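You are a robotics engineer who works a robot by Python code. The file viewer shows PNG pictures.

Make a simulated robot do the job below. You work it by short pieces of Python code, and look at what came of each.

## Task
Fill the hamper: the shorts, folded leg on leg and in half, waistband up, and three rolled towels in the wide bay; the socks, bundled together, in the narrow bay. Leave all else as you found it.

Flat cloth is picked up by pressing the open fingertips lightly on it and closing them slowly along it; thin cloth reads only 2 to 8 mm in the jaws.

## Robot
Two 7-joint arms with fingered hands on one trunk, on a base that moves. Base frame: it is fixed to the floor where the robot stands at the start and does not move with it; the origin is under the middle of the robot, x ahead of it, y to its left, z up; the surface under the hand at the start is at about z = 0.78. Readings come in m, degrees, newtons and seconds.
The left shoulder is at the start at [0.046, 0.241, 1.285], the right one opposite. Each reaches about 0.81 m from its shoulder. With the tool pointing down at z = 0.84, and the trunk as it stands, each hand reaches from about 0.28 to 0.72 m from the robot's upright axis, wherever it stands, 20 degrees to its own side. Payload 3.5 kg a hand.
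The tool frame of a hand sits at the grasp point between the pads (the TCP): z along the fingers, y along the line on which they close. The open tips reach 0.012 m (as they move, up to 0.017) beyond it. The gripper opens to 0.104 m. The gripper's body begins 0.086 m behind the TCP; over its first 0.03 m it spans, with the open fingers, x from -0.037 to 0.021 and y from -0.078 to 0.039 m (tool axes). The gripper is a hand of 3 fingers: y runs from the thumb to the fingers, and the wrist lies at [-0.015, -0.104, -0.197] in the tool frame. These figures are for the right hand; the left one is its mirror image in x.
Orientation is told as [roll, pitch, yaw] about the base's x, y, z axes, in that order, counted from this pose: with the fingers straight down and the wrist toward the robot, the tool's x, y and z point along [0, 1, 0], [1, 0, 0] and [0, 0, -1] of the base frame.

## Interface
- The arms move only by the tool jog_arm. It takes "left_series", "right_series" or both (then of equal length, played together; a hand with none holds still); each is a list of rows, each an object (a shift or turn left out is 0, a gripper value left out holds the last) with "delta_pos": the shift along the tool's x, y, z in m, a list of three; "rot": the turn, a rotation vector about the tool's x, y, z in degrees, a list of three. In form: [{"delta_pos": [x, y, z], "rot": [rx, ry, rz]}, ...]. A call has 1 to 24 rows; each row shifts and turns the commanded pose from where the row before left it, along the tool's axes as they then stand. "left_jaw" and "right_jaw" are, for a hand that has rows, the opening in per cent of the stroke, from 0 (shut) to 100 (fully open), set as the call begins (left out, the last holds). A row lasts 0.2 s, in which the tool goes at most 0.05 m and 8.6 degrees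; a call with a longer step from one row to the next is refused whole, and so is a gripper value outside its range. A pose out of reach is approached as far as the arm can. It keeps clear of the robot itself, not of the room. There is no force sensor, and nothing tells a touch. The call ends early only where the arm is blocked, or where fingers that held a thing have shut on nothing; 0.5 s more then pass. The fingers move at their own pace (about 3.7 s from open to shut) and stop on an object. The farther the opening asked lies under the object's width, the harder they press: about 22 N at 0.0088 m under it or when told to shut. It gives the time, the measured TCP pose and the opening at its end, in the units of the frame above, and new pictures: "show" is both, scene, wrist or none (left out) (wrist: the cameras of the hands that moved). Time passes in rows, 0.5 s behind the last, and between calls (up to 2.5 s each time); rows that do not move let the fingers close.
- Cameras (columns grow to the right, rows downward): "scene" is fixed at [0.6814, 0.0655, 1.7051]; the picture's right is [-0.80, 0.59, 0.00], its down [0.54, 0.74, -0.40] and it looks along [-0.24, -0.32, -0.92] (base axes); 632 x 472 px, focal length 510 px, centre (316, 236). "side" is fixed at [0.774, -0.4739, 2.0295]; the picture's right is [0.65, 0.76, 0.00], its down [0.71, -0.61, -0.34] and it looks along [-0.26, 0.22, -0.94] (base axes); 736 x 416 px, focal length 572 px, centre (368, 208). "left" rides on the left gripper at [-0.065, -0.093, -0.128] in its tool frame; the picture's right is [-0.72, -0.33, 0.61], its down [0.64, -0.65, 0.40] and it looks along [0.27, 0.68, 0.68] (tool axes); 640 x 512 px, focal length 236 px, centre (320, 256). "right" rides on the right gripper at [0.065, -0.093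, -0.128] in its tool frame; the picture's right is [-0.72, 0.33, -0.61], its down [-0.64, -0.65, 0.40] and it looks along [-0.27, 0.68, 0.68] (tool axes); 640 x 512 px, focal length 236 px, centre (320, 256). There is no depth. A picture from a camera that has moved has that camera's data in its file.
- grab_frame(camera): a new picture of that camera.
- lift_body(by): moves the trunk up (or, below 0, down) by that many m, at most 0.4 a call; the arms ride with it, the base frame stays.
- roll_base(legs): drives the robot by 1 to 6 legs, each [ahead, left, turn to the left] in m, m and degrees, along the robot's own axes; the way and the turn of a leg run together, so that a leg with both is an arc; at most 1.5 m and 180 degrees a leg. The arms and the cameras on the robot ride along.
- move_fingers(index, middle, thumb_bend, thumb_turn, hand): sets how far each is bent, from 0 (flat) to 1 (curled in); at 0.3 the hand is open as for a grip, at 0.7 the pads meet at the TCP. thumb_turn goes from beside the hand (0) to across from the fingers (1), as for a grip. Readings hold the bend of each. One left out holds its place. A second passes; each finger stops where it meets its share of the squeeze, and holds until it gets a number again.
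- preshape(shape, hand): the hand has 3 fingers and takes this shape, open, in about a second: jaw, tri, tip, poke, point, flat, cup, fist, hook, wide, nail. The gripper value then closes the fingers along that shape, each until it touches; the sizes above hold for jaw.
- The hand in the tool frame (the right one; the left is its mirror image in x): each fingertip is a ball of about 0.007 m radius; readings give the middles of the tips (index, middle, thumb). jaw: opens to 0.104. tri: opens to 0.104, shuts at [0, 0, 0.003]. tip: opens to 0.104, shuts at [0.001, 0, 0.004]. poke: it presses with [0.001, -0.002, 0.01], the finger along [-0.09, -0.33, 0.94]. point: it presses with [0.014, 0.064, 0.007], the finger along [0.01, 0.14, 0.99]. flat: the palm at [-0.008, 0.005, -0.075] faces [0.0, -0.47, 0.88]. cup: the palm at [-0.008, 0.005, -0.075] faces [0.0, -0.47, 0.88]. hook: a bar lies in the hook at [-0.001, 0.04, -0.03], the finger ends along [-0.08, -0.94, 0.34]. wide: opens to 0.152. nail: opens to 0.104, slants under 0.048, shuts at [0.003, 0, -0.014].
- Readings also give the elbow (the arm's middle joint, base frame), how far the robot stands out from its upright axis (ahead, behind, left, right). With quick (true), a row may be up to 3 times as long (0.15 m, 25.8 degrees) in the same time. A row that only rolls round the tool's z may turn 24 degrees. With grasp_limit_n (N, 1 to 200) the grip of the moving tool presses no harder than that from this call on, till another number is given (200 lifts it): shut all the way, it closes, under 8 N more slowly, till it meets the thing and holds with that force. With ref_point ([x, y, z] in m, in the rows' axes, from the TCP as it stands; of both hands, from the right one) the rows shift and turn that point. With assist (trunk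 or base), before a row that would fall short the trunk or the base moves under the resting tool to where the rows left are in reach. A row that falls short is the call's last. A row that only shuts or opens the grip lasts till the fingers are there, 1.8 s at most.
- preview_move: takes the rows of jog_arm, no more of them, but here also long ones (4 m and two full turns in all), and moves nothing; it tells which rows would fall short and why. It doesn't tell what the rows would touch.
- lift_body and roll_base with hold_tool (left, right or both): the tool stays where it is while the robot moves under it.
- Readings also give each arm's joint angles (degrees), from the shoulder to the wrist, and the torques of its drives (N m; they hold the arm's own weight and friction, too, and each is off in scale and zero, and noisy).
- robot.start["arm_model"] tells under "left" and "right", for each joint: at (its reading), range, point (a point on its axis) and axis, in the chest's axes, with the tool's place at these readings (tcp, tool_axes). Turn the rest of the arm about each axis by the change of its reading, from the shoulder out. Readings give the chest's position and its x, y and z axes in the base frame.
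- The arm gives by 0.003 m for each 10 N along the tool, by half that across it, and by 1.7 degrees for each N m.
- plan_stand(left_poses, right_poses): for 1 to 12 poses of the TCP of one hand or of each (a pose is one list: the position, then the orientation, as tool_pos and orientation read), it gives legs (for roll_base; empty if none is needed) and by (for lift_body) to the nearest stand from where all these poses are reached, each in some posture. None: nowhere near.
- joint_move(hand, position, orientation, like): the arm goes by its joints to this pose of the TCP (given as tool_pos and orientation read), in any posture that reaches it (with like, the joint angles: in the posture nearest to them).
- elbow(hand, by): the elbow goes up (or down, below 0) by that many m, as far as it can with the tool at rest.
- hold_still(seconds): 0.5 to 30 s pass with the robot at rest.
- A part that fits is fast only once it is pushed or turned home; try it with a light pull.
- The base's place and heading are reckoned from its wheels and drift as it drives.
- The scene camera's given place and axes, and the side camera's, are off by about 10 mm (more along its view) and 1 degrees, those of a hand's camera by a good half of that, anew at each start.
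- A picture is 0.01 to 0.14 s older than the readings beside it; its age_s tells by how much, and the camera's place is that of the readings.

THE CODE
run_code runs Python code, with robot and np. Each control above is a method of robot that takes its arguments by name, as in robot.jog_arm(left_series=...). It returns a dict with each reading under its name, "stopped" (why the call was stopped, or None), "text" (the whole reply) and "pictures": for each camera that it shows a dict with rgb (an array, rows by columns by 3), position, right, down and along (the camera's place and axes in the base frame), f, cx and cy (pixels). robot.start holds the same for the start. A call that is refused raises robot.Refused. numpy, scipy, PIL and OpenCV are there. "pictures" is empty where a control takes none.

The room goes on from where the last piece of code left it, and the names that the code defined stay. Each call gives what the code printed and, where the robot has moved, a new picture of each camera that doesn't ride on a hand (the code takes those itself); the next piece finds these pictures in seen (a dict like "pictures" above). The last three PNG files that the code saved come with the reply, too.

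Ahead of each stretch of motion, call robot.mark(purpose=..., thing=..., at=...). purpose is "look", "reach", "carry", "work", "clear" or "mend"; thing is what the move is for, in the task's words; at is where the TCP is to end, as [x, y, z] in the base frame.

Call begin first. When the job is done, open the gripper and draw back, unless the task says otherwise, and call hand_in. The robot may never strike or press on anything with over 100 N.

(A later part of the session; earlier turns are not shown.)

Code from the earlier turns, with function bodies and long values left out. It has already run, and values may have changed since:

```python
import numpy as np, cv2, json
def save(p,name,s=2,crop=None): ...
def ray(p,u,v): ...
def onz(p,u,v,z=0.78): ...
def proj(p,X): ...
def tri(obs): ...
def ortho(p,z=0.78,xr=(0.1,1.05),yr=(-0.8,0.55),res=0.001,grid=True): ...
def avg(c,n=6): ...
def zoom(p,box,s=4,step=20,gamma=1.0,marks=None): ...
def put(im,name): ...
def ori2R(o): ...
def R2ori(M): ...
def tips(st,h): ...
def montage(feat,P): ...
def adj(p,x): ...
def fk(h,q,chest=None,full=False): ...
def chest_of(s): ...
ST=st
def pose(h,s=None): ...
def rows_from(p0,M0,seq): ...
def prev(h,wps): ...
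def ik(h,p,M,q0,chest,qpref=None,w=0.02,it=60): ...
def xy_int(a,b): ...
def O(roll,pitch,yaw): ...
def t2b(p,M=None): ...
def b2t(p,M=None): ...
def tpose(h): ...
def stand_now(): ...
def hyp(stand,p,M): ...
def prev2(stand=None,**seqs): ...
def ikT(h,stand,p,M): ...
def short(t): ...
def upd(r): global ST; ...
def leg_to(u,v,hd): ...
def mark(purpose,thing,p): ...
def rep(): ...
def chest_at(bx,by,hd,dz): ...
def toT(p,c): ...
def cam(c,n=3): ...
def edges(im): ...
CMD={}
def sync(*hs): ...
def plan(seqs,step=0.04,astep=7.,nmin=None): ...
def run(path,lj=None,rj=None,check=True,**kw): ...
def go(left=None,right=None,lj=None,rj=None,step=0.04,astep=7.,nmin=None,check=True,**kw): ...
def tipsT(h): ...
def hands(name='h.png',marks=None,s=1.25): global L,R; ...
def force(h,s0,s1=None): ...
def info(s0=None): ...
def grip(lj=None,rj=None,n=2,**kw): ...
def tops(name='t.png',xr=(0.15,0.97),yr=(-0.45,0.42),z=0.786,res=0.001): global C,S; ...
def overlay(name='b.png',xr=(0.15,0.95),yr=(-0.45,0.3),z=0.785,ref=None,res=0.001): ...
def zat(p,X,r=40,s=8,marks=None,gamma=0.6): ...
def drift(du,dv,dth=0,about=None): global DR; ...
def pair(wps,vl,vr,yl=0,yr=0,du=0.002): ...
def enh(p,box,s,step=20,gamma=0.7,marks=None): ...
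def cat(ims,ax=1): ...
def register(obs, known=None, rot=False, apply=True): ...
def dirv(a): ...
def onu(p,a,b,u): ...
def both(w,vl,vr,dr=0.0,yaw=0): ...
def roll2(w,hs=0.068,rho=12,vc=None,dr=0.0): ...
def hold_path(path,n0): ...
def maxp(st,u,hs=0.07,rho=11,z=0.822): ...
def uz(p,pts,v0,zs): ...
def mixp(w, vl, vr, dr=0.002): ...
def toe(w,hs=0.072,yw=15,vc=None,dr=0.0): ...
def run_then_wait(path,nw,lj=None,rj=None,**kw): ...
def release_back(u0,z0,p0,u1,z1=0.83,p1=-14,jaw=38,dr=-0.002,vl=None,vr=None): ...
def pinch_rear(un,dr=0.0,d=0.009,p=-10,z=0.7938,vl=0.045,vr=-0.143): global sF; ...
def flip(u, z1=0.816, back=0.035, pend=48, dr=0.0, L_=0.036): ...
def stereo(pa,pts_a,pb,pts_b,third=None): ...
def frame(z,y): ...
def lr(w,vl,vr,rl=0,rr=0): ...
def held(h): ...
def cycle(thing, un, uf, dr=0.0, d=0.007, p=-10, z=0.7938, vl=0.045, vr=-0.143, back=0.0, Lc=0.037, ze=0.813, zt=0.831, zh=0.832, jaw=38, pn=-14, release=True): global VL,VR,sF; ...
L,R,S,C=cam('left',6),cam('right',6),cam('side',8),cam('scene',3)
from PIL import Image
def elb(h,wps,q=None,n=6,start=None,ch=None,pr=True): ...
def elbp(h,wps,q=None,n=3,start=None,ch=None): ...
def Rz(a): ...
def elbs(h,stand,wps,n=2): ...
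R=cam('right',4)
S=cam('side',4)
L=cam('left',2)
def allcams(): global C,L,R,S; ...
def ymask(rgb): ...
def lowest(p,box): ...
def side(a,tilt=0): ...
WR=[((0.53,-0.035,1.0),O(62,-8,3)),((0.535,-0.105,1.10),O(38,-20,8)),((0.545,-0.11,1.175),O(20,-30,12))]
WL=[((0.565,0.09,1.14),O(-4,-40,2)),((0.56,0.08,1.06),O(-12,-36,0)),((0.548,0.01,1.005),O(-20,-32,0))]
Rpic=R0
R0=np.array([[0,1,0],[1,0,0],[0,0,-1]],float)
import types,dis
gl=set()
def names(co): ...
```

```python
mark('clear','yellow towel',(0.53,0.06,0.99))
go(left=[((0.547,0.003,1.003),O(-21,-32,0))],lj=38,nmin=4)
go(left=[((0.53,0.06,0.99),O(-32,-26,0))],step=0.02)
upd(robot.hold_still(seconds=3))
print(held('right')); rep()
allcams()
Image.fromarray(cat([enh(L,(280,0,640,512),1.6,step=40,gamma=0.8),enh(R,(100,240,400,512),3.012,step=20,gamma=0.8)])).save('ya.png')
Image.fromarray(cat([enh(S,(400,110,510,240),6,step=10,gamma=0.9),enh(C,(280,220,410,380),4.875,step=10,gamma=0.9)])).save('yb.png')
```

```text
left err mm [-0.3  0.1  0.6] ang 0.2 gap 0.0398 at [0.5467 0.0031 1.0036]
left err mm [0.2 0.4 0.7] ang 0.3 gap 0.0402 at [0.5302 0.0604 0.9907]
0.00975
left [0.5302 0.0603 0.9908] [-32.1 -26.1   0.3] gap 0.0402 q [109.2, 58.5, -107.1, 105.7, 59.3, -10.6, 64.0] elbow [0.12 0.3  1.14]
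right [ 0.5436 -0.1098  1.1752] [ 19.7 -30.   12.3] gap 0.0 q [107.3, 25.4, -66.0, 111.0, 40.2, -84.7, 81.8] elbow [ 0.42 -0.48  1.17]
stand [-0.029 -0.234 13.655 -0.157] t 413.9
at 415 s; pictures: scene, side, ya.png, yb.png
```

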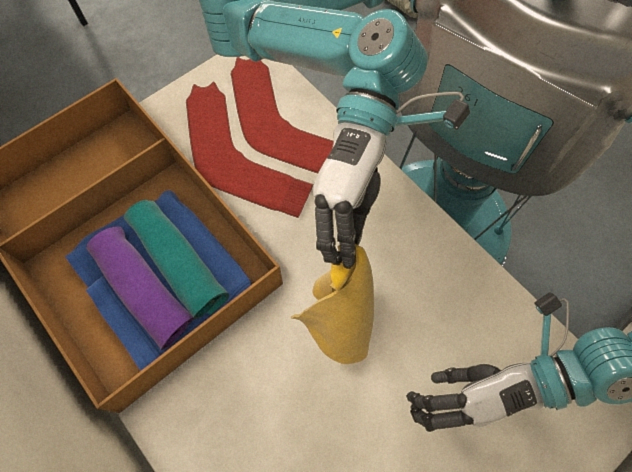

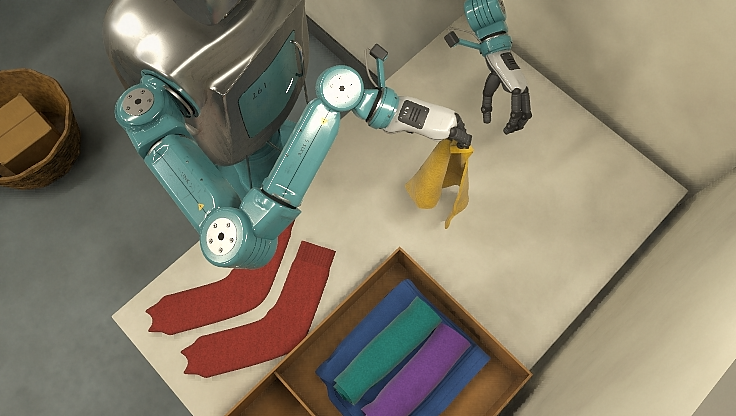

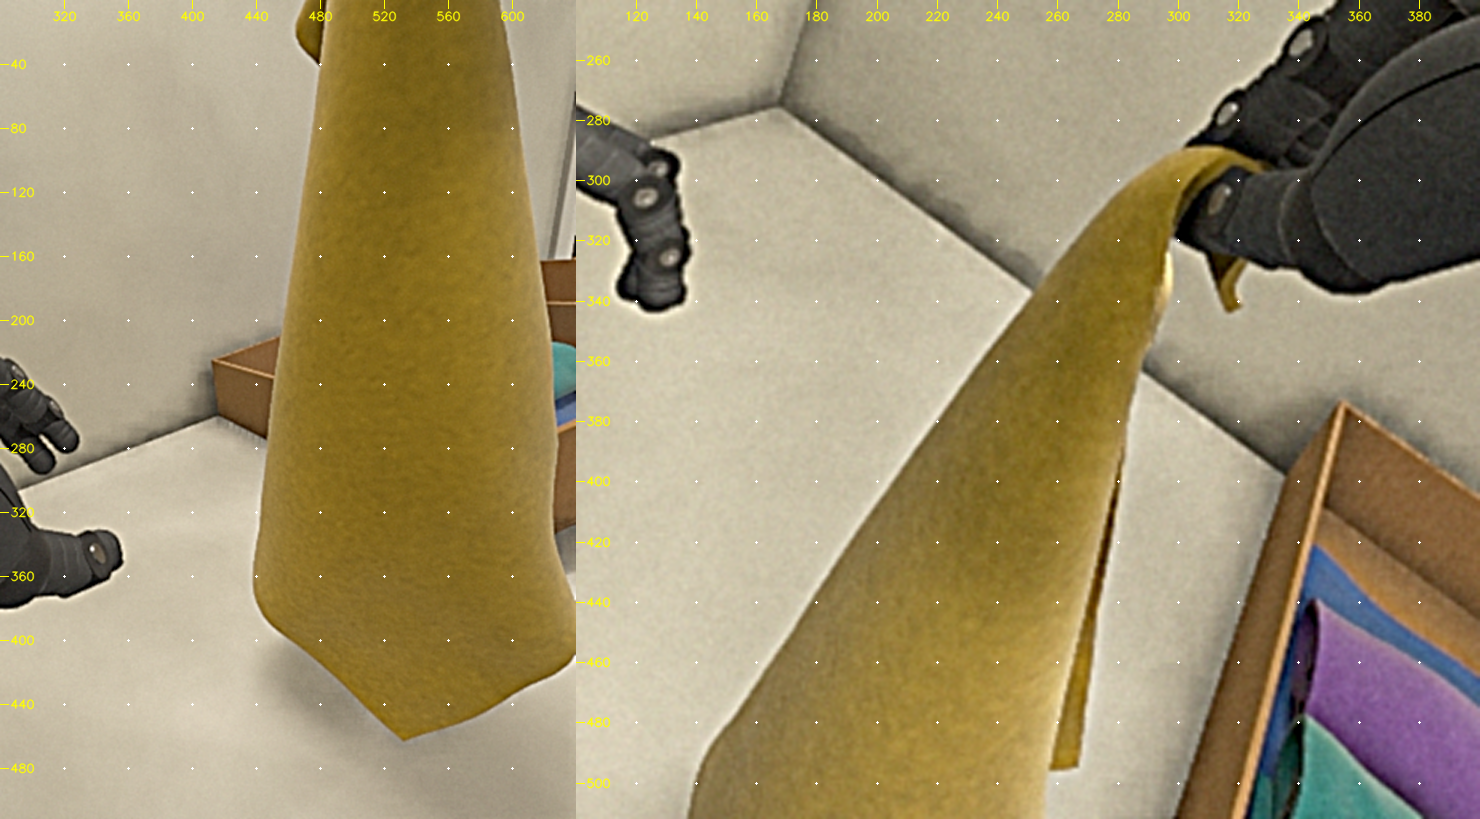

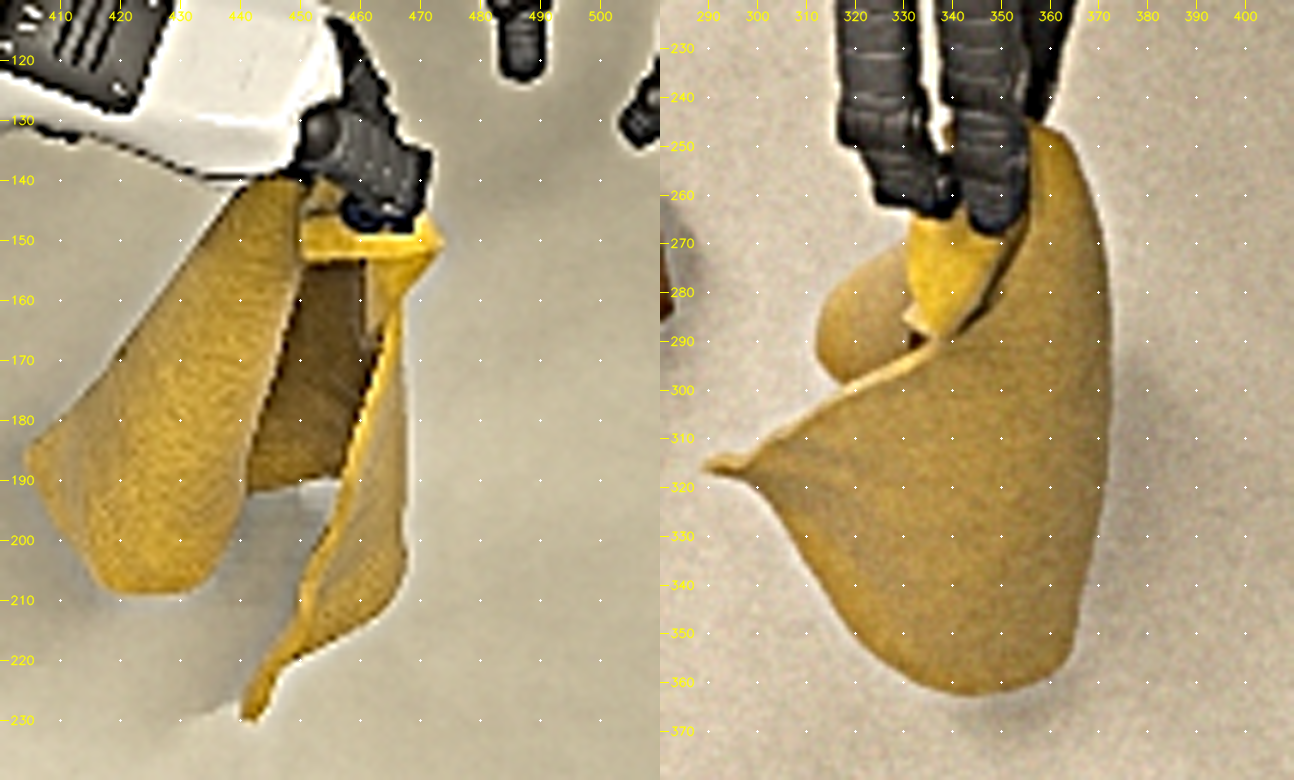

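```python
allcams()
G=np.array(CMD['right'][0])
Image.fromarray(cat([enh(S,(400,110,510,240),6,step=10,gamma=0.7),enh(C,(280,220,410,380),4.875,step=10,gamma=0.9)])).save('yb.png')
X,e=tri([(S,441,230),(C,289,316)]); print(np.round(X,3),e,np.linalg.norm(X-G),proj(R,X),proj(L,X))
X,e=tri([(S,404,186),(L,640,405)]); print(np.round(X,3),e,np.linalg.norm(X-G))
for z in (0.785,0.8,0.82): X=onz(L,532,462,z); print(np.round(X,3),np.linalg.norm(X-G),np.round(proj(S,X)))
X,e=tri([(S,422,209),(C,312,290)]); print(np.round(X,3),e,np.linalg.norm(X-G))
X,e=tri([(S,467,205),(C,345,362)]); print(np.round(X,3),e,np.linalg.norm(X-G),proj(L,X))
```

```text
[ 0.595 -0.157  0.898] [0.0031, 0.0031] 0.28566006453303894 [260.51479183 482.83112816] [503.91051946 278.81805837]
[ 0.463 -0.129  0.862] [0.0025, 0.0025] 0.32425770103275653
[ 0.492 -0.071  0.785] 0.3955338277335199 [429. 191.]
[ 0.486 -0.064  0.8  ] 0.3823300559135435 [430. 185.]
[ 0.479 -0.054  0.82 ] 0.3652865302088392 [432. 177.]
[ 0.541 -0.16   0.924] [0.0046, 0.0046] 0.2564998279673058
[ 0.575 -0.05   0.828] [0.008, 0.008] 0.3531025757227268 [442.06972559 368.57409916]
at 417 s; pictures: yb.png
```

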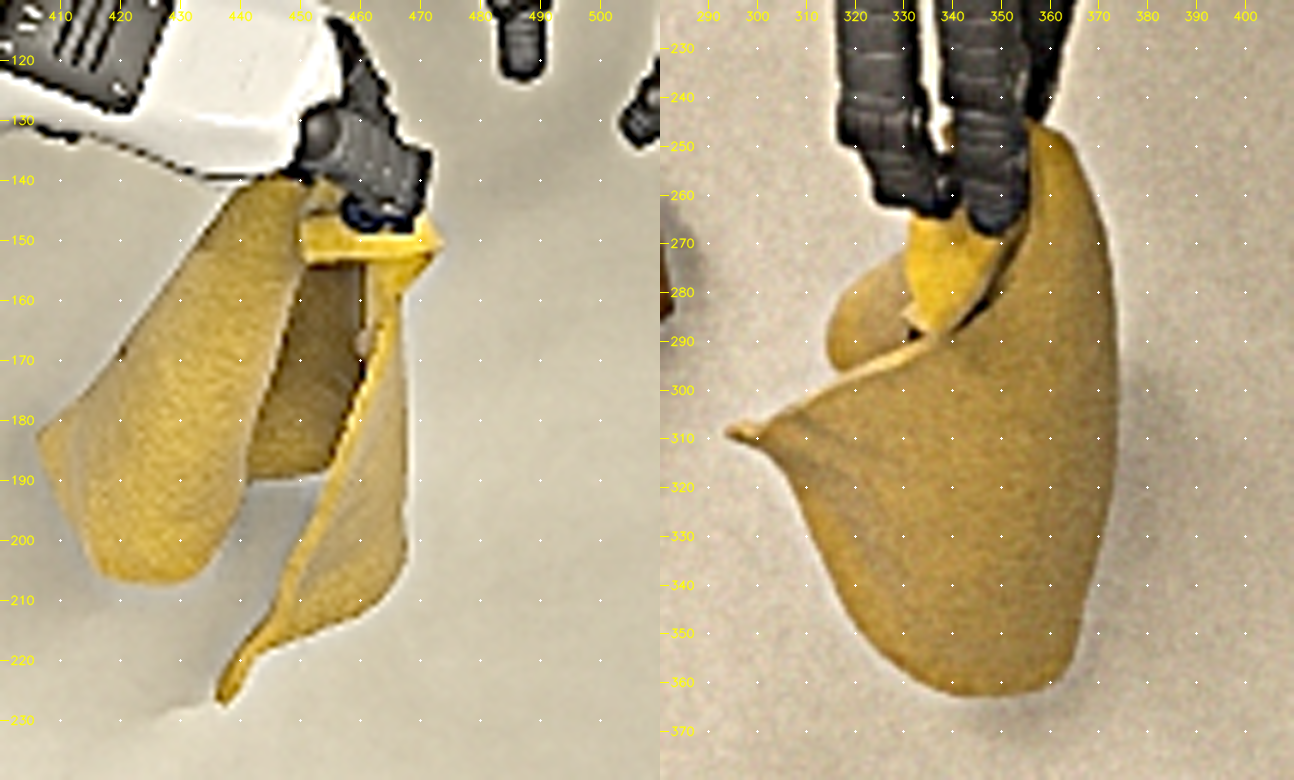

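```python
def pron(a,t=0,sp=0):
    a=np.radians(a);t=np.radians(t)
    z=np.array([np.cos(a)*np.cos(t),np.sin(a)*np.cos(t),np.sin(t)]); y=np.array([-np.sin(a),np.cos(a),0])
    return frame(z,y)@Rz(sp)
from scipy.spatial.transform import Rotation as Rr
for a_,t_ in [(45,0),(60,20),(80,20)]:
    Mp=pron(a_,t_); print(a_,t_,np.round(Mp.T,2).tolist(),np.degrees(Rr.from_matrix(CMD['right'][1].T@Mp).magnitude()))
    elbp('right',[((0.545,-0.10,1.19),Mp)],n=6)
print(short(prev2(None,right=[((0.545,-0.10,1.19),pron(60,20))])))
```

```text
45 0 [[0.0, 0.0, -1.0], [-0.71, 0.71, 0.0], [0.71, 0.71, 0.0]] 126.42519644626323
[ 0.545 -0.108  1.178] err 0.0001 q [107.  29. -71. 116.  31. -75.  71.] elb [ 0.415 -0.501  1.163] wr [ 0.379 -0.238  1.252]
[ 0.545 -0.107  1.18 ] err 0.0001 q [107.  34. -76. 120.  23. -62.  59.] elb [ 0.41  -0.524  1.159] wr [ 0.383 -0.254  1.226]
[ 0.545 -0.105  1.182] err 0.0002 q [108.  39. -80. 121.  15. -47.  47.] elb [ 0.404 -0.547  1.157] wr [ 0.398 -0.272  1.207]
[ 0.545 -0.103  1.185] err 0.0002 q [109.  43. -85. 118.   9. -29.  36.] elb [ 0.396 -0.566  1.161] wr [ 0.421 -0.289  1.196]
[ 0.545 -0.102  1.188] err 0.0001 q [113.  45. -91. 114.   4. -11.  25.] elb [ 0.389 -0.576  1.173] wr [ 0.449 -0.304  1.195]
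[ 0.545 -0.1    1.19 ] err 0.0002 q [118.  44. -97. 107.  -2.   6.  16.] elb [ 0.385 -0.577  1.19 ] wr [ 0.479 -0.313  1.205]
60 20 [[0.17, 0.3, -0.94], [-0.87, 0.5, 0.0], [0.47, 0.81, 0.34]] 137.15013470474057
[ 0.545 -0.108  1.178] err 0.0000 q [106.  30. -73. 119.  23. -75.  75.] elb [ 0.416 -0.504  1.155] wr [ 0.372 -0.239  1.233]
[ 0.545 -0.107  1.18 ] err 0.0000 q [103.  35. -79. 123.   4. -62.  69.] elb [ 0.411 -0.529  1.14 ] wr [ 0.378 -0.256  1.188]
[ 0.545 -0.105  1.182] err 0.0000 q [100.  40. -83. 122. -17. -44.  65.] elb [ 0.403 -0.553  1.12 ] wr [ 0.403 -0.275  1.151]
[ 0.545 -0.103  1.185] err 0.0001 q [ 91.  43. -77. 116. -46. -23.  70.] elb [ 0.395 -0.567  1.089] wr [ 0.443 -0.294  1.128]
[ 0.545 -0.102  1.188] err 0.0001 q [ 61.  26. -35. 106. -69.  23.  56.] elb [ 0.37  -0.506  0.965] wr [ 0.491 -0.309  1.122]
[ 0.545 -0.1    1.19 ] err 0.0001 q [ 64.  20. -26.  93. -61.  49.  28.] elb [ 0.379 -0.473  0.97 ] wr [ 0.54  -0.317  1.137]
80 20 [[0.06, 0.34, -0.94], [-0.98, 0.17, 0.0], [0.16, 0.93, 0.34]] 144.10424811871331
[ 0.545 -0.108  1.178] err 0.0000 q [103.  32. -72. 120.  20. -71.  77.] elb [ 0.414 -0.514  1.143] wr [ 0.377 -0.249  1.222]
[ 0.545 -0.107  1.18 ] err 0.0000 q [ 97.  38. -76. 123.  -4. -51.  74.] elb [ 0.406 -0.546  1.113] wr [ 0.394 -0.272  1.169]
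[ 0.545 -0.105  1.182] err 0.0002 q [ 86.  42. -71. 117. -35. -27.  78.] elb [ 0.394 -0.563  1.07 ] wr [ 0.435 -0.292  1.128]
[ 0.545 -0.103  1.185] err 0.0000 q [ 55.  18. -26. 105. -72.  25.  75.] elb [ 0.352 -0.474  0.932] wr [ 0.493 -0.306  1.107]
[ 0.545 -0.102  1.188] err 0.0000 q [ 60.  10. -17.  88. -58.  56.  43.] elb [ 0.364 -0.432  0.946] wr [ 0.556 -0.311  1.11 ]
[ 0.545 -0.1    1.19 ] err 0.0000 q [ 72.   8. -17.  67. -54.  81.  21.] elb [ 0.395 -0.413  1.002] wr [ 0.615 -0.306  1.137]
every row is in reach
at 420 s; pictures: scene, side
```

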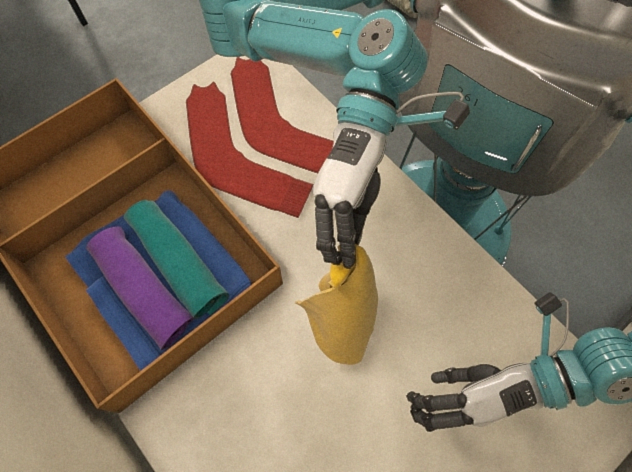

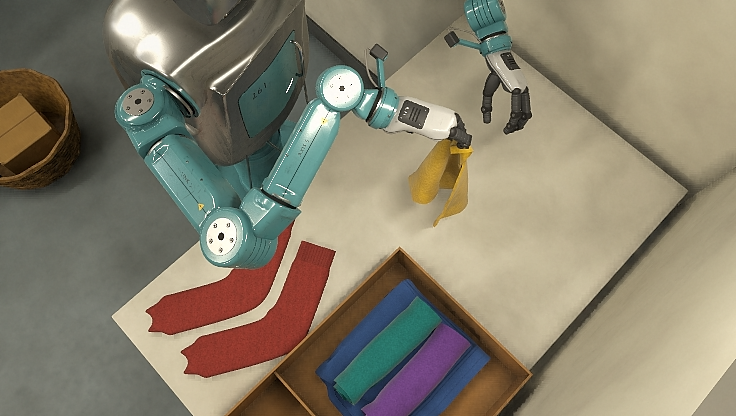

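```python
mark('work','yellow towel',(0.545,-0.10,1.20))
go(right=[((0.545,-0.10,1.20),pron(55,10))],astep=7.5)
print(ST['stopped'],held('right')); rep()
upd(robot.hold_still(seconds=3))
allcams()
Image.fromarray(cat([enh(L,(280,0,640,512),1.6,step=40,gamma=0.8),enh(R,(0,0,640,512),1.6,step=40,gamma=0.8)])).save('ya.png')
Image.fromarray(cat([enh(S,(400,110,510,240),6,step=10,gamma=0.9),enh(C,(280,220,410,380),4.875,step=10,gamma=0.9)])).save('yb.png')
```

```text
right err mm [-0.9  0.1 -0.3] ang 0.3 gap 0.0 at [ 0.5441 -0.0999  1.1997]
None 0.01115
left [0.5302 0.0603 0.9907] [-32.1 -26.1   0.3] gap 0.0402 q [109.5, 58.6, -107.2, 105.8, 59.5, -10.7, 63.9] elbow [0.12 0.3  1.14]
right [ 0.5441 -0.0999  1.1997] [-100.    -0.3  145. ] gap 0.0 q [87.8, 39.4, -60.3, 99.3, -36.7, 25.9, 29.2] elbow [ 0.4  -0.55  1.08]
stand [-0.029 -0.234 13.655 -0.158] t 424.4
at 428 s; pictures: scene, side, ya.png, yb.png
```

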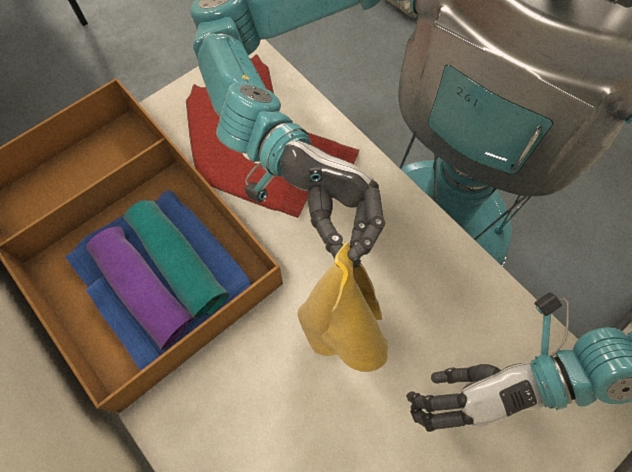

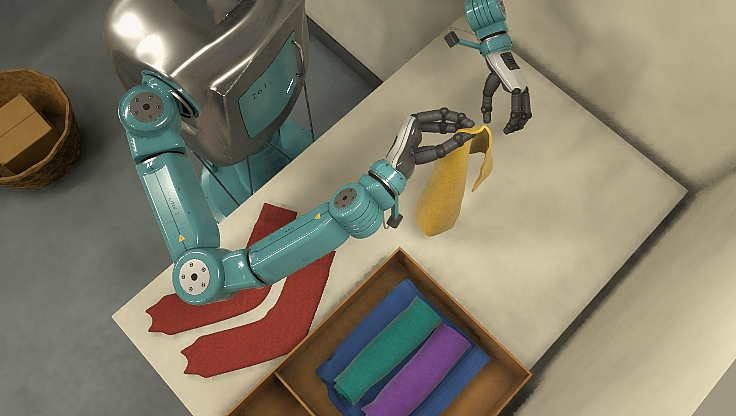

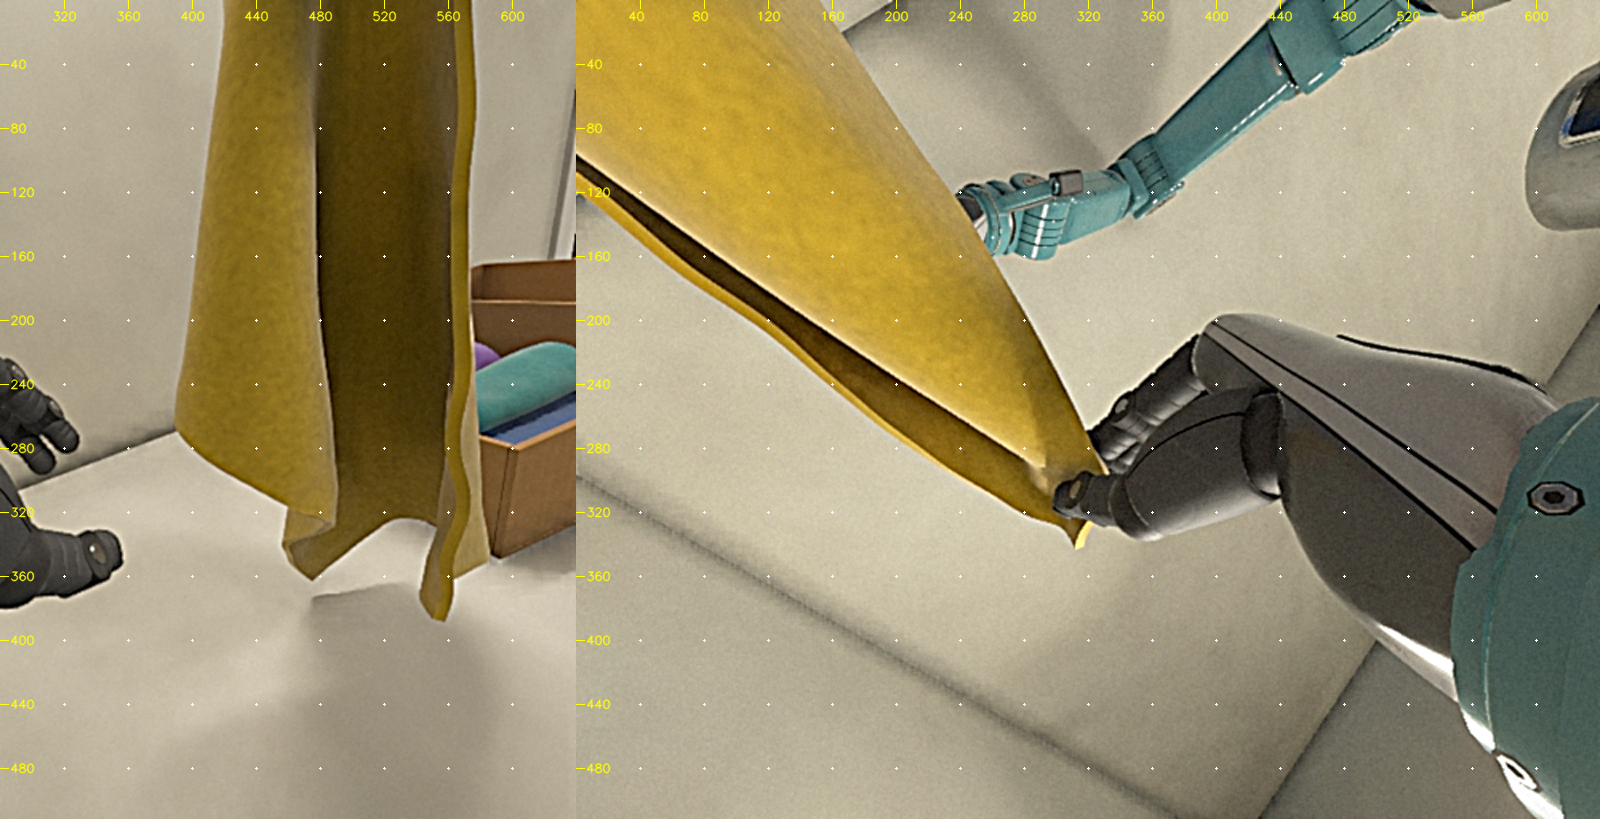

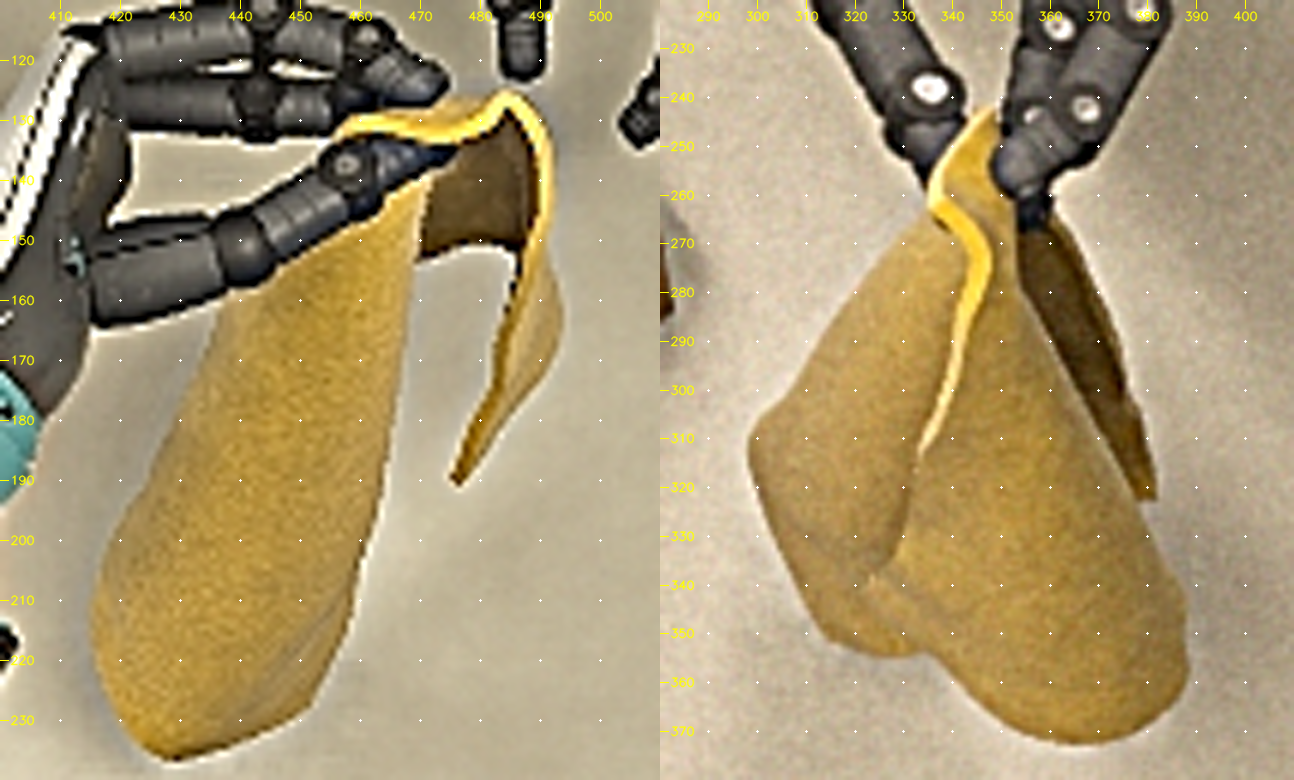

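```python
allcams()
G=np.array(CMD['right'][0])
Image.fromarray(cat([enh(S,(400,110,510,240),6,step=10,gamma=0.8),enh(C,(280,220,410,380),4.875,step=10,gamma=0.9)])).save('yb.png')
Image.fromarray(enh(L,(340,100,640,420),2.6,step=20,gamma=0.6)).save('ya.png')
for nm,ob in [('K3',[(S,476,191),(C,323,338)]),('K2',[(L,555,387),(C,380,322)]),('lobe',[(S,494,163),(C,370,372)]),('lobeL',[(L,389,268),(S,494,163)]),('l2',[(S,470,153),(L,480,322)]),('l2c',[(C,387,345),(L,487,322)]),('lobeR',[(S,428,236),(C,299,310)])]:
    X,e=tri(ob); print(nm,np.round(X,3),e,round(np.linalg.norm(X-G),3),'L',np.round(proj(L,X)))
```

```text
K3 [ 0.594 -0.08   0.991] [0.0027, 0.0027] 0.215 L [440. 225.]
K2 [ 0.485 -0.062  0.896] [0.0091, 0.0091] 0.312 L [538. 386.]
lobe [ 0.575 -0.003  0.979] [0.0049, 0.0049] 0.243 L [383. 267.]
lobeL [ 0.578 -0.007  0.977] [0.0039, 0.0039] 0.244 L [385. 267.]
l2 [ 0.514 -0.023  0.956] [0.0168, 0.0168] 0.258 L [452. 315.]
l2c [ 0.511 -0.029  0.948] [0.0138, 0.0138] 0.264 L [464. 324.]
lobeR [ 0.572 -0.168  0.837] [0.0012, 0.0012] 0.37 L [529. 327.]
at 431 s; pictures: yb.png, ya.png
```

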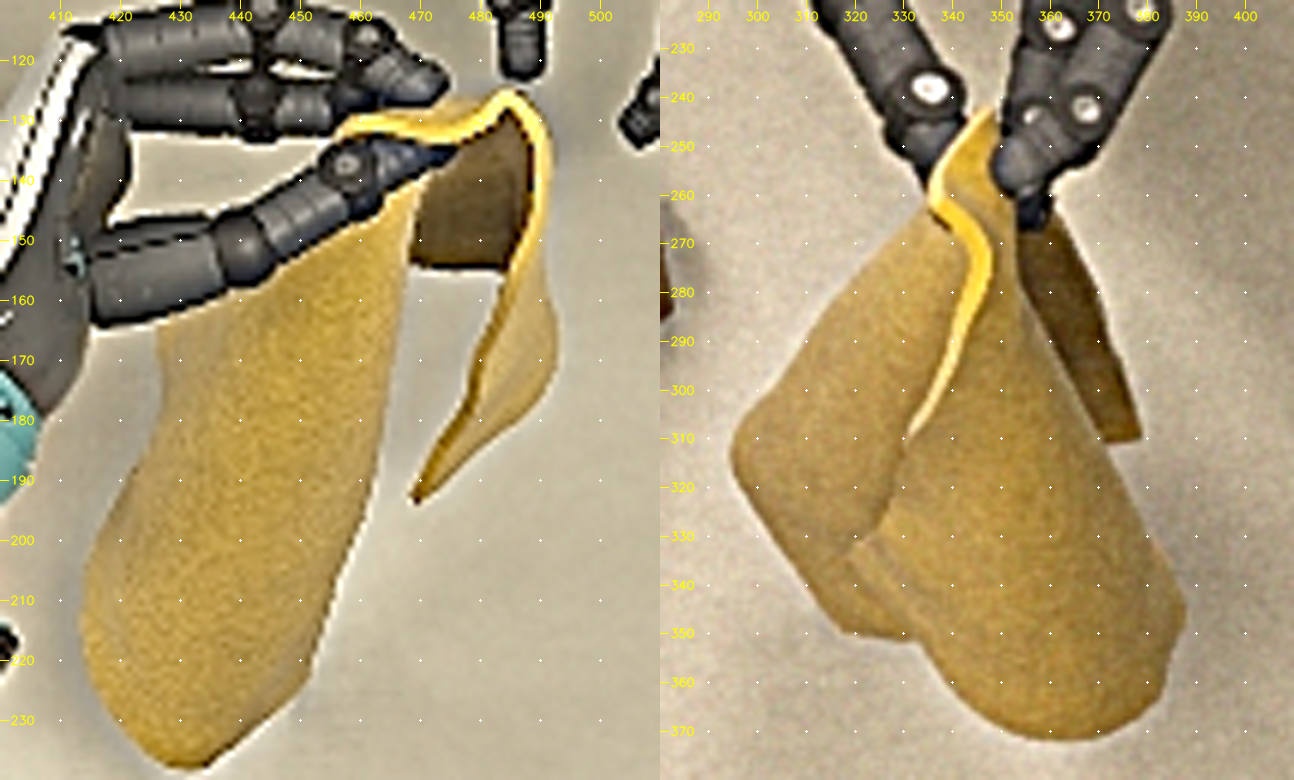

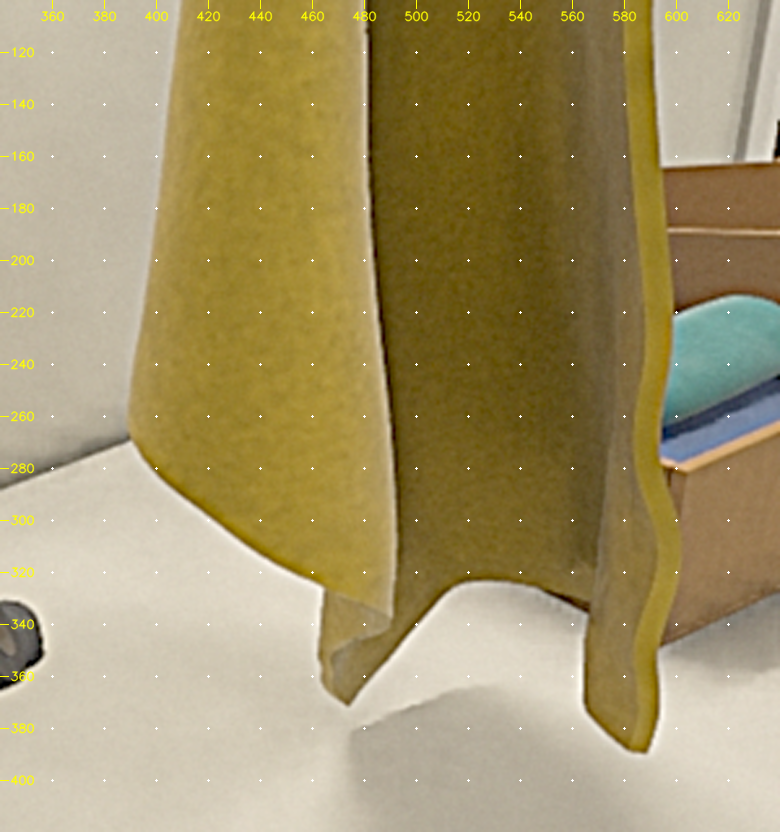

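```python
def upL(t,az=0):
    t=np.radians(t); return Rz(az)@frame(np.array([0,-np.cos(t),np.sin(t)]),np.array([1.,0,0]))
W1=[((0.56,0.04,1.02),upL(5)),((0.592,-0.025,1.05),upL(55)),((0.593,-0.062,1.108),upL(55))]
q1=elbp('left',W1,n=3)
print('spread')
W2=[((0.56,0.02,1.12),upL(0,15)),((0.50,0.085,1.15),O(0,-65,-50)),((0.42,0.085,1.10),O(0,-55,-45)),((0.44,0.085,0.97),O(0,-50,-45)),((0.61,0.085,0.815),O(0,-45,-45))]
elbp('left',W2,q=q1,start=(np.array(W1[-1][0]),W1[-1][1]),n=3)
print('right')
W3=[((0.545,-0.10,1.30),pron(55,10)),((0.50,-0.125,1.15),O(0,-65,50)),((0.42,-0.125,1.10),O(0,-55,45)),((0.44,-0.125,0.97),O(0,-50,45)),((0.61,-0.125,0.815),O(0,-45,45))]
_=elbp('right',W3,n=2)
```

```text
[0.54  0.053 1.   ] err 0.0000 q [ 131.   43. -147.   92.   64.   27.   94.] elb [0.166 0.26  1.216] wr [0.399 0.214 1.068]
[0.55  0.047 1.01 ] err 0.0000 q [ 122.   37. -147.   79.   61.   46.  118.] elb [0.198 0.244 1.188] wr [0.43  0.234 1.032]
[0.56 0.04 1.02] err 0.0000 q [ 111.   32. -144.   66.   65.   62.  135.] elb [0.225 0.226 1.147] wr [0.456 0.235 0.988]
[0.571 0.018 1.03 ] err 0.0001 q [ 102.   29. -136.   62.   73.   68.  137.] elb [0.24  0.21  1.107] wr [0.466 0.196 0.943]
[ 0.581 -0.003  1.04 ] err 0.0001 q [  94.   23. -128.   58.   82.   73.  139.] elb [0.254 0.184 1.069] wr [0.477 0.142 0.906]
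[ 0.592 -0.025  1.05 ] err 0.0002 q [  87.   16. -120.   53.   89.   77.  141.] elb [0.266 0.145 1.036] wr [0.487 0.076 0.88 ]
[ 0.592 -0.037  1.069] err 0.0000 q [  90.   16. -119.   58.   91.   75.  138.] elb [0.268 0.15  1.049] wr [0.488 0.063 0.899]
[ 0.593 -0.05   1.089] err 0.0000 q [  92.   17. -118.   62.   92.   73.  136.] elb [0.27  0.152 1.061] wr [0.488 0.051 0.918]
[ 0.593 -0.062  1.108] err 0.0000 q [  94.   17. -117.   65.   94.   70.  133.] elb [0.271 0.153 1.072] wr [0.489 0.039 0.938]
spread
[ 0.582 -0.035  1.112] err 0.0000 q [ 105.   29. -124.   79.   91.   59.  125.] elb [0.241 0.209 1.123] wr [0.461 0.105 0.985]
[ 0.571 -0.007  1.116] err 0.0000 q [ 117.   38. -131.   88.   87.   45.  119.] elb [0.204 0.243 1.174] wr [0.434 0.154 1.043]
[0.56 0.02 1.12] err 0.0003 q [ 131.   43. -138.   95.   81.   30.  117.] elb [0.164 0.259 1.22 ] wr [0.408 0.183 1.105]
[0.54  0.042 1.13 ] err 0.0000 q [ 132.   49. -137.   95.   74.   35.   93.] elb [0.142 0.275 1.214] wr [0.395 0.211 1.111]
[0.52  0.063 1.14 ] err 0.0001 q [ 133.   53. -136.   94.   64.   41.   72.] elb [0.121 0.287 1.21 ] wr [0.382 0.239 1.123]
[0.5   0.085 1.15 ] err 0.0000 q [ 136.   58. -136.   94.   52.   47.   54.] elb [0.099 0.296 1.208] wr [0.368 0.266 1.139]
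[0.473 0.085 1.133] err 0.0000 q [ 141.   63. -139.  102.   49.   41.   54.] elb [0.068 0.306 1.204] wr [0.336 0.262 1.135]
[0.447 0.085 1.117] err 0.0001 q [ 147.   69. -144.  109.   44.   35.   55.] elb [0.038 0.313 1.196] wr [0.305 0.257 1.131]
[0.42  0.085 1.1  ] err 0.0000 q [ 152.   76. -147.  116.   33.   28.   62.] elb [0.007 0.319 1.177] wr [0.274 0.252 1.128]
[0.427 0.085 1.057] err 0.0000 q [ 143.   74. -144.  115.   37.   29.   53.] elb [0.022 0.32  1.171] wr [0.281 0.252 1.091]
[0.433 0.085 1.013] err 0.0000 q [ 133.   72. -142.  112.   42.   31.   44.] elb [0.04  0.319 1.163] wr [0.289 0.251 1.054]
[0.44  0.085 0.97 ] err 0.0000 q [ 124.   68. -139.  108.   46.   34.   37.] elb [0.061 0.317 1.153] wr [0.296 0.25  1.017]
[0.497 0.085 0.918] err 0.0000 q [ 111.   55. -135.   92.   53.   40.   33.] elb [0.133 0.295 1.137] wr [0.354 0.249 0.971]
[0.553 0.085 0.867] err 0.0000 q [ 101.   41. -134.   71.   55.   47.   37.] elb [0.194 0.255 1.102] wr [0.412 0.248 0.926]
[0.61  0.085 0.815] err 0.0001 q [  87.   23. -135.   34.   54.   58.   51.] elb [0.245 0.181 1.034] wr [0.47  0.247 0.881]
right
[ 0.545 -0.1    1.25 ] err 0.0000 q [ 96.  39. -62.  96. -36.  27.  35.] elb [ 0.405 -0.549  1.114] wr [ 0.518 -0.321  1.231]
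[ 0.545 -0.1    1.3  ] err 0.0001 q [104.  37. -63.  92. -36.  29.  40.] elb [ 0.407 -0.541  1.148] wr [ 0.518 -0.321  1.281]
[ 0.522 -0.112  1.225] err 0.0000 q [ 99.  46. -75. 118. -24. -14.  66.] elb [ 0.39  -0.584  1.121] wr [ 0.44  -0.316  1.185]
[ 0.5   -0.125  1.15 ] err 0.0001 q [ 89.  45. -73. 133.  -7. -49.  84.] elb [ 0.389 -0.579  1.081] wr [ 0.368 -0.305  1.139]
[ 0.46  -0.125  1.125] err 0.0001 q [ 90.  42. -76. 141.  -3. -64.  82.] elb [ 0.396 -0.564  1.081] wr [ 0.32  -0.3    1.133]
[ 0.42  -0.125  1.1  ] err 0.0201 q [ 91.  35. -78. 144.   1. -77.  79.] elb [ 0.408 -0.529  1.08 ] wr [ 0.288 -0.281  1.132]
[ 0.43  -0.125  1.035] err 0.0033 q [ 81.  38. -84. 144. -12. -73.  81.] elb [ 0.392 -0.547  1.037] wr [ 0.287 -0.29   1.071]
[ 0.44  -0.125  0.97 ] err 0.0002 q [ 74.  40. -89. 139. -22. -67.  84.] elb [ 0.377 -0.558  1.008] wr [ 0.296 -0.29   1.017]
[ 0.525 -0.125  0.892] err 0.0000 q [ 70.  41. -90. 117. -29. -47.  94.] elb [ 0.368 -0.564  0.996] wr [ 0.383 -0.288  0.949]
[ 0.61  -0.125  0.815] err 0.0001 q [ 65.  33. -85.  89. -42. -28. 108.] elb [ 0.366 -0.531  0.968] wr [ 0.47  -0.287  0.881]
at 431 s; pictures: none, as the robot has not moved
```

```python
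mark('reach','yellow towel',(0.593,-0.062,1.108))
go(left=[((0.565,0.035,1.02),upL(8))],right=[((0.545,-0.10,1.26),pron(55,10))],lj=36,astep=7)
print(ST['stopped']); rep()
ev=b2t(np.array(ST['left_elbow']),np.eye(3))[0]
if not ST['stopped'] and ev[1]<0.315:
    elbp('left',[((0.592,-0.02,1.04),upL(55))],n=3)
    go(left=[((0.592,-0.02,1.04),upL(55))],right=[((0.545,-0.10,1.30),pron(55,10))],astep=7)
    print(ST['stopped']); rep()
allcams()
Image.fromarray(enh(L,(100,60,560,512),1.8,step=20,gamma=0.7)).save('ya.png')
Image.fromarray(cat([enh(S,(410,100,530,230),6,step=10,gamma=0.9),enh(C,(290,240,440,400),4.875,step=10,gamma=0.9)])).save('yb.png')
```

```text
left err mm [ 0.2 -0.1  1.2] ang 0.3 gap 0.0382 at [0.5652 0.0349 1.0212]
right err mm [-1.5  0.2  0.2] ang 0.3 gap 0.0 at [ 0.5435 -0.0998  1.2602]
None
left [0.5652 0.0349 1.0212] [-98.1   0.1  -0.2] gap 0.0382 q [101.4, 36.7, -123.0, 63.7, 48.9, 55.5, 142.5] elbow [0.21 0.24 1.11]
right [ 0.5435 -0.0998  1.2602] [-9.980e+01  1.000e-01  1.449e+02] gap 0.0 q [98.2, 38.7, -62.7, 95.9, -36.5, 27.2, 36.8] elbow [ 0.41 -0.55  1.12]
stand [-0.029 -0.234 13.655 -0.158] t 434.0
[0.574 0.017 1.027] err 0.0001 q [  92.   32. -116.   60.   58.   61.  142.] elb [0.226 0.219 1.07 ] wr [0.469 0.191 0.934]
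[ 0.583 -0.002  1.033] err 0.0001 q [  85.   26. -109.   56.   66.   66.  142.] elb [0.239 0.189 1.034] wr [0.478 0.141 0.897]
[ 0.592 -0.02   1.04 ] err 0.0002 q [  79.   18. -103.   50.   73.   71.  144.] elb [0.252 0.148 1.005] wr [0.487 0.081 0.87 ]
left err mm [0.6 0.4 0. ] ang 0.1 gap 0.0382 at [ 0.5926 -0.0196  1.04  ]
right err mm [-1.   0.1  0.6] ang 0.2 gap 0.0 at [ 0.544  -0.0999  1.3006]
None
left [ 0.5926 -0.0196  1.04  ] [-1.45e+02  1.00e-01 -0.00e+00] gap 0.0382 q [78.9, 17.3, -102.7, 49.8, 73.0, 70.6, 144.7] elbow [0.25 0.15 1.  ]
right [ 0.544  -0.0999  1.3006] [-9.990e+01  1.000e-01  1.449e+02] gap 0.0 q [104.2, 37.2, -63.5, 92.0, -36.3, 29.1, 40.8] elbow [ 0.41 -0.54  1.15]
stand [-0.029 -0.234 13.655 -0.158] t 436.2
at 436 s; pictures: scene, side, ya.png, yb.png
```

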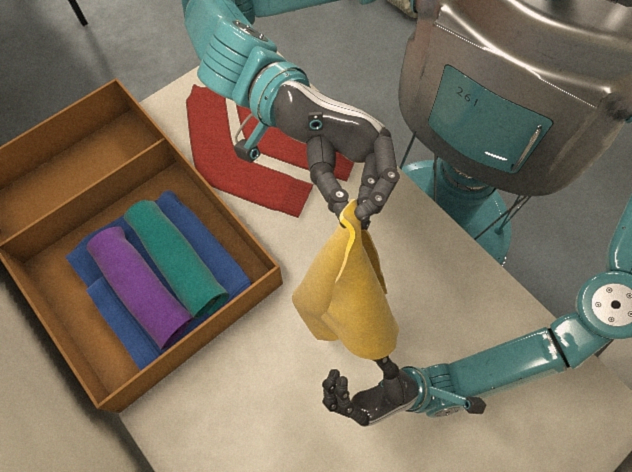

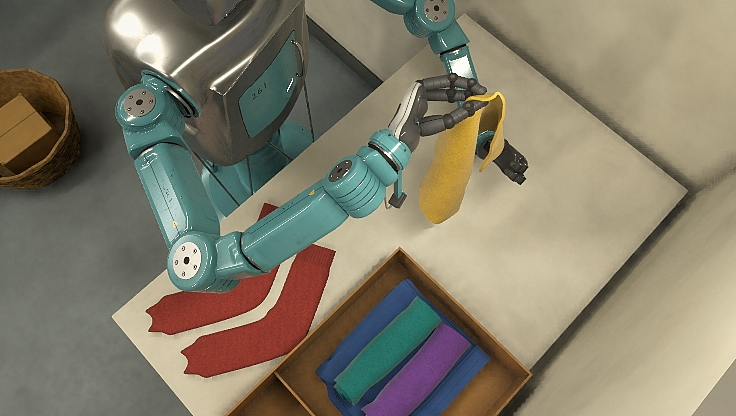

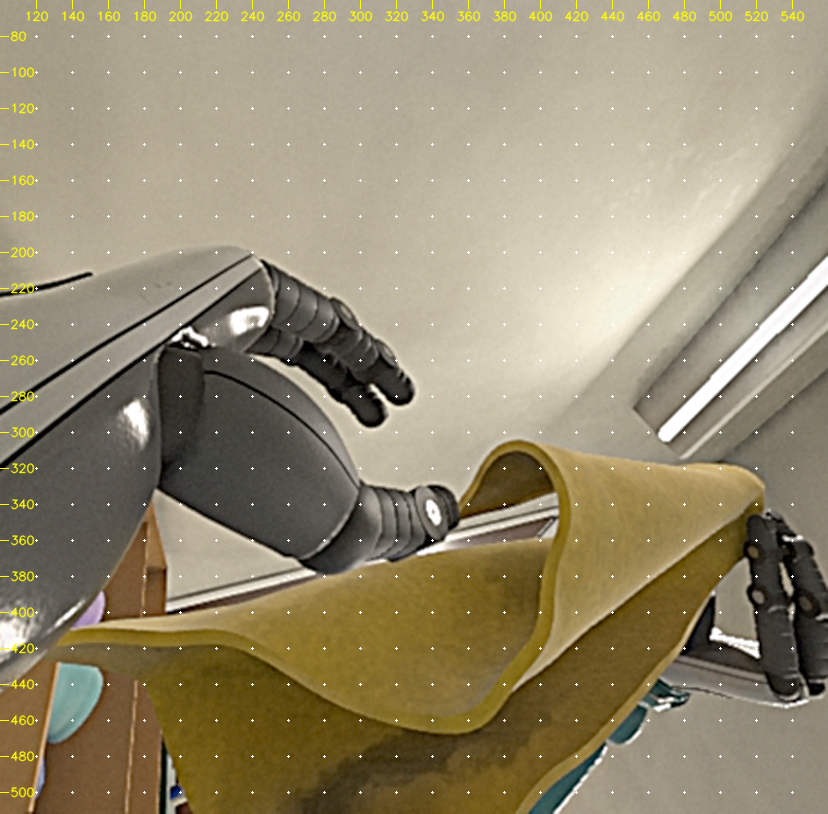

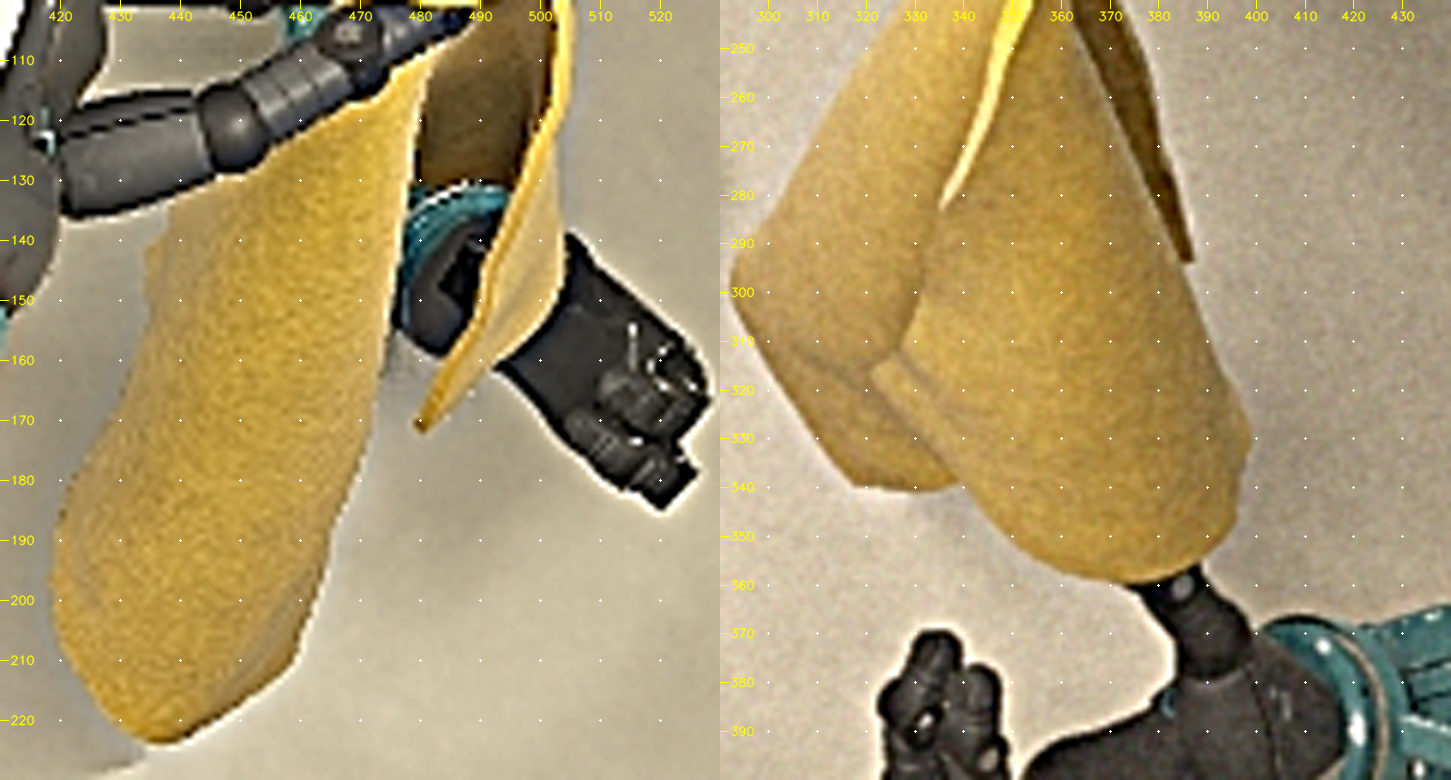

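```python
print('K3',tri([(S,480,172),(C,321.5,316)]))
hC=[(321.5,316),(330,328),(340,340),(350,352),(362,358),(378,359),(392,352),(397,337)]
hS=[(480,172),(486,166),(492,160),(500,154),(503,148),(503,140),(495,131),(485,130),(478,133)]
hL=[(345,355),(355,338),(365,320),(375,309),(387,305),(402,311),(411,325),(413,345),(409,380),(402,410),(385,445),(360,464)]
stereo(C,hC,S,hS); print(); stereo(C,hC,L,hL)
eC=[(321.5,316),(327,310),(331,297),(335,283),(342,268),(349,250)]
eS=[(480,172),(484,163),(489,152),(494,135),(501,120),(503,103)]
stereo(C,eC,S,eS)
print(tipsT('left'))
print([np.round(proj(C,t),1) for t in tipsT('left')],[np.round(proj(S,t),1) for t in tipsT('left')])
```

```text
K3 (array([ 0.58910421, -0.08760007,  1.08585535]), [0.0011, 0.0011])
(321.5, 316) [ 0.6025 -0.0709  1.1749] [0.0, 0.0] 
(330, 328) [ 0.5913 -0.0678  1.0958] [0.0, 0.0] 
(340, 340) [ 0.5843 -0.0548  1.0509] [0.0, 0.0] 
(350, 352) [ 0.5763 -0.0401  0.9988] [0.0, 0.0] 
(362, 358) [ 0.5836 -0.0171  1.0845] [0.0001, 0.0001] 
(378, 359) [ 0.5682 -0.0043  1.0774] [0.0, 0.0] 
(392, 352) [5.4720e-01 1.0000e-04 1.0679e+00] [0.0001, 0.0001] 
(397, 337) [ 0.5257 -0.0109  1.0463] [0.0014, 0.0014] 
len 0.348

(321.5, 316) [ 0.5867 -0.0892  1.0775] [0.0, 0.0] 
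(330, 328) [ 0.5887 -0.0704  1.0798] [0.0, 0.0] 
(340, 340) [ 0.5889 -0.0511  1.0797] [0.0, 0.0] 
(350, 352) [ 0.5896 -0.032   1.0826] [0.0, 0.0] 
(362, 358) [ 0.5814 -0.018   1.0724] [0.0, 0.0] 
(378, 359) [ 0.5691 -0.004   1.0827] [0.0, 0.0] 
(392, 352) [5.4810e-01 3.0000e-04 1.0723e+00] [0.0, 0.0] 
(397, 337) [ 0.5271 -0.0101  1.0581] [0.0, 0.0] 
len 0.149
(321.5, 316) [ 0.5895 -0.0859  1.0948] [0.0, 0.0] 
(327, 310) [ 0.5868 -0.0796  1.1356] [0.0, 0.0] 
(331, 297) [ 0.5832 -0.0782  1.1852] [0.0, 0.0] 
(335, 283) [ 0.581  -0.0764  1.2339] [0.0, 0.0] 
(342, 268) [ 0.5757 -0.0746  1.2724] [0.0, 0.0] 
(349, 250) [ 0.57   -0.0776  1.2959] [0.0036, 0.0036] 
len 0.203
[[ 0.61738262 -0.01646297  1.04643727]
 [ 0.6190548  -0.03078312  1.03689646]
 [ 0.56507097 -0.02164827  1.04213675]]
[array([339.9, 381. ]), array([331.3, 374. ]), array([367.8, 351.5])] [array([512.2, 165.6]), array([506.7, 173.1]), array([489. , 150.2])]
at 436 s; pictures: none, as the robot has not moved
```

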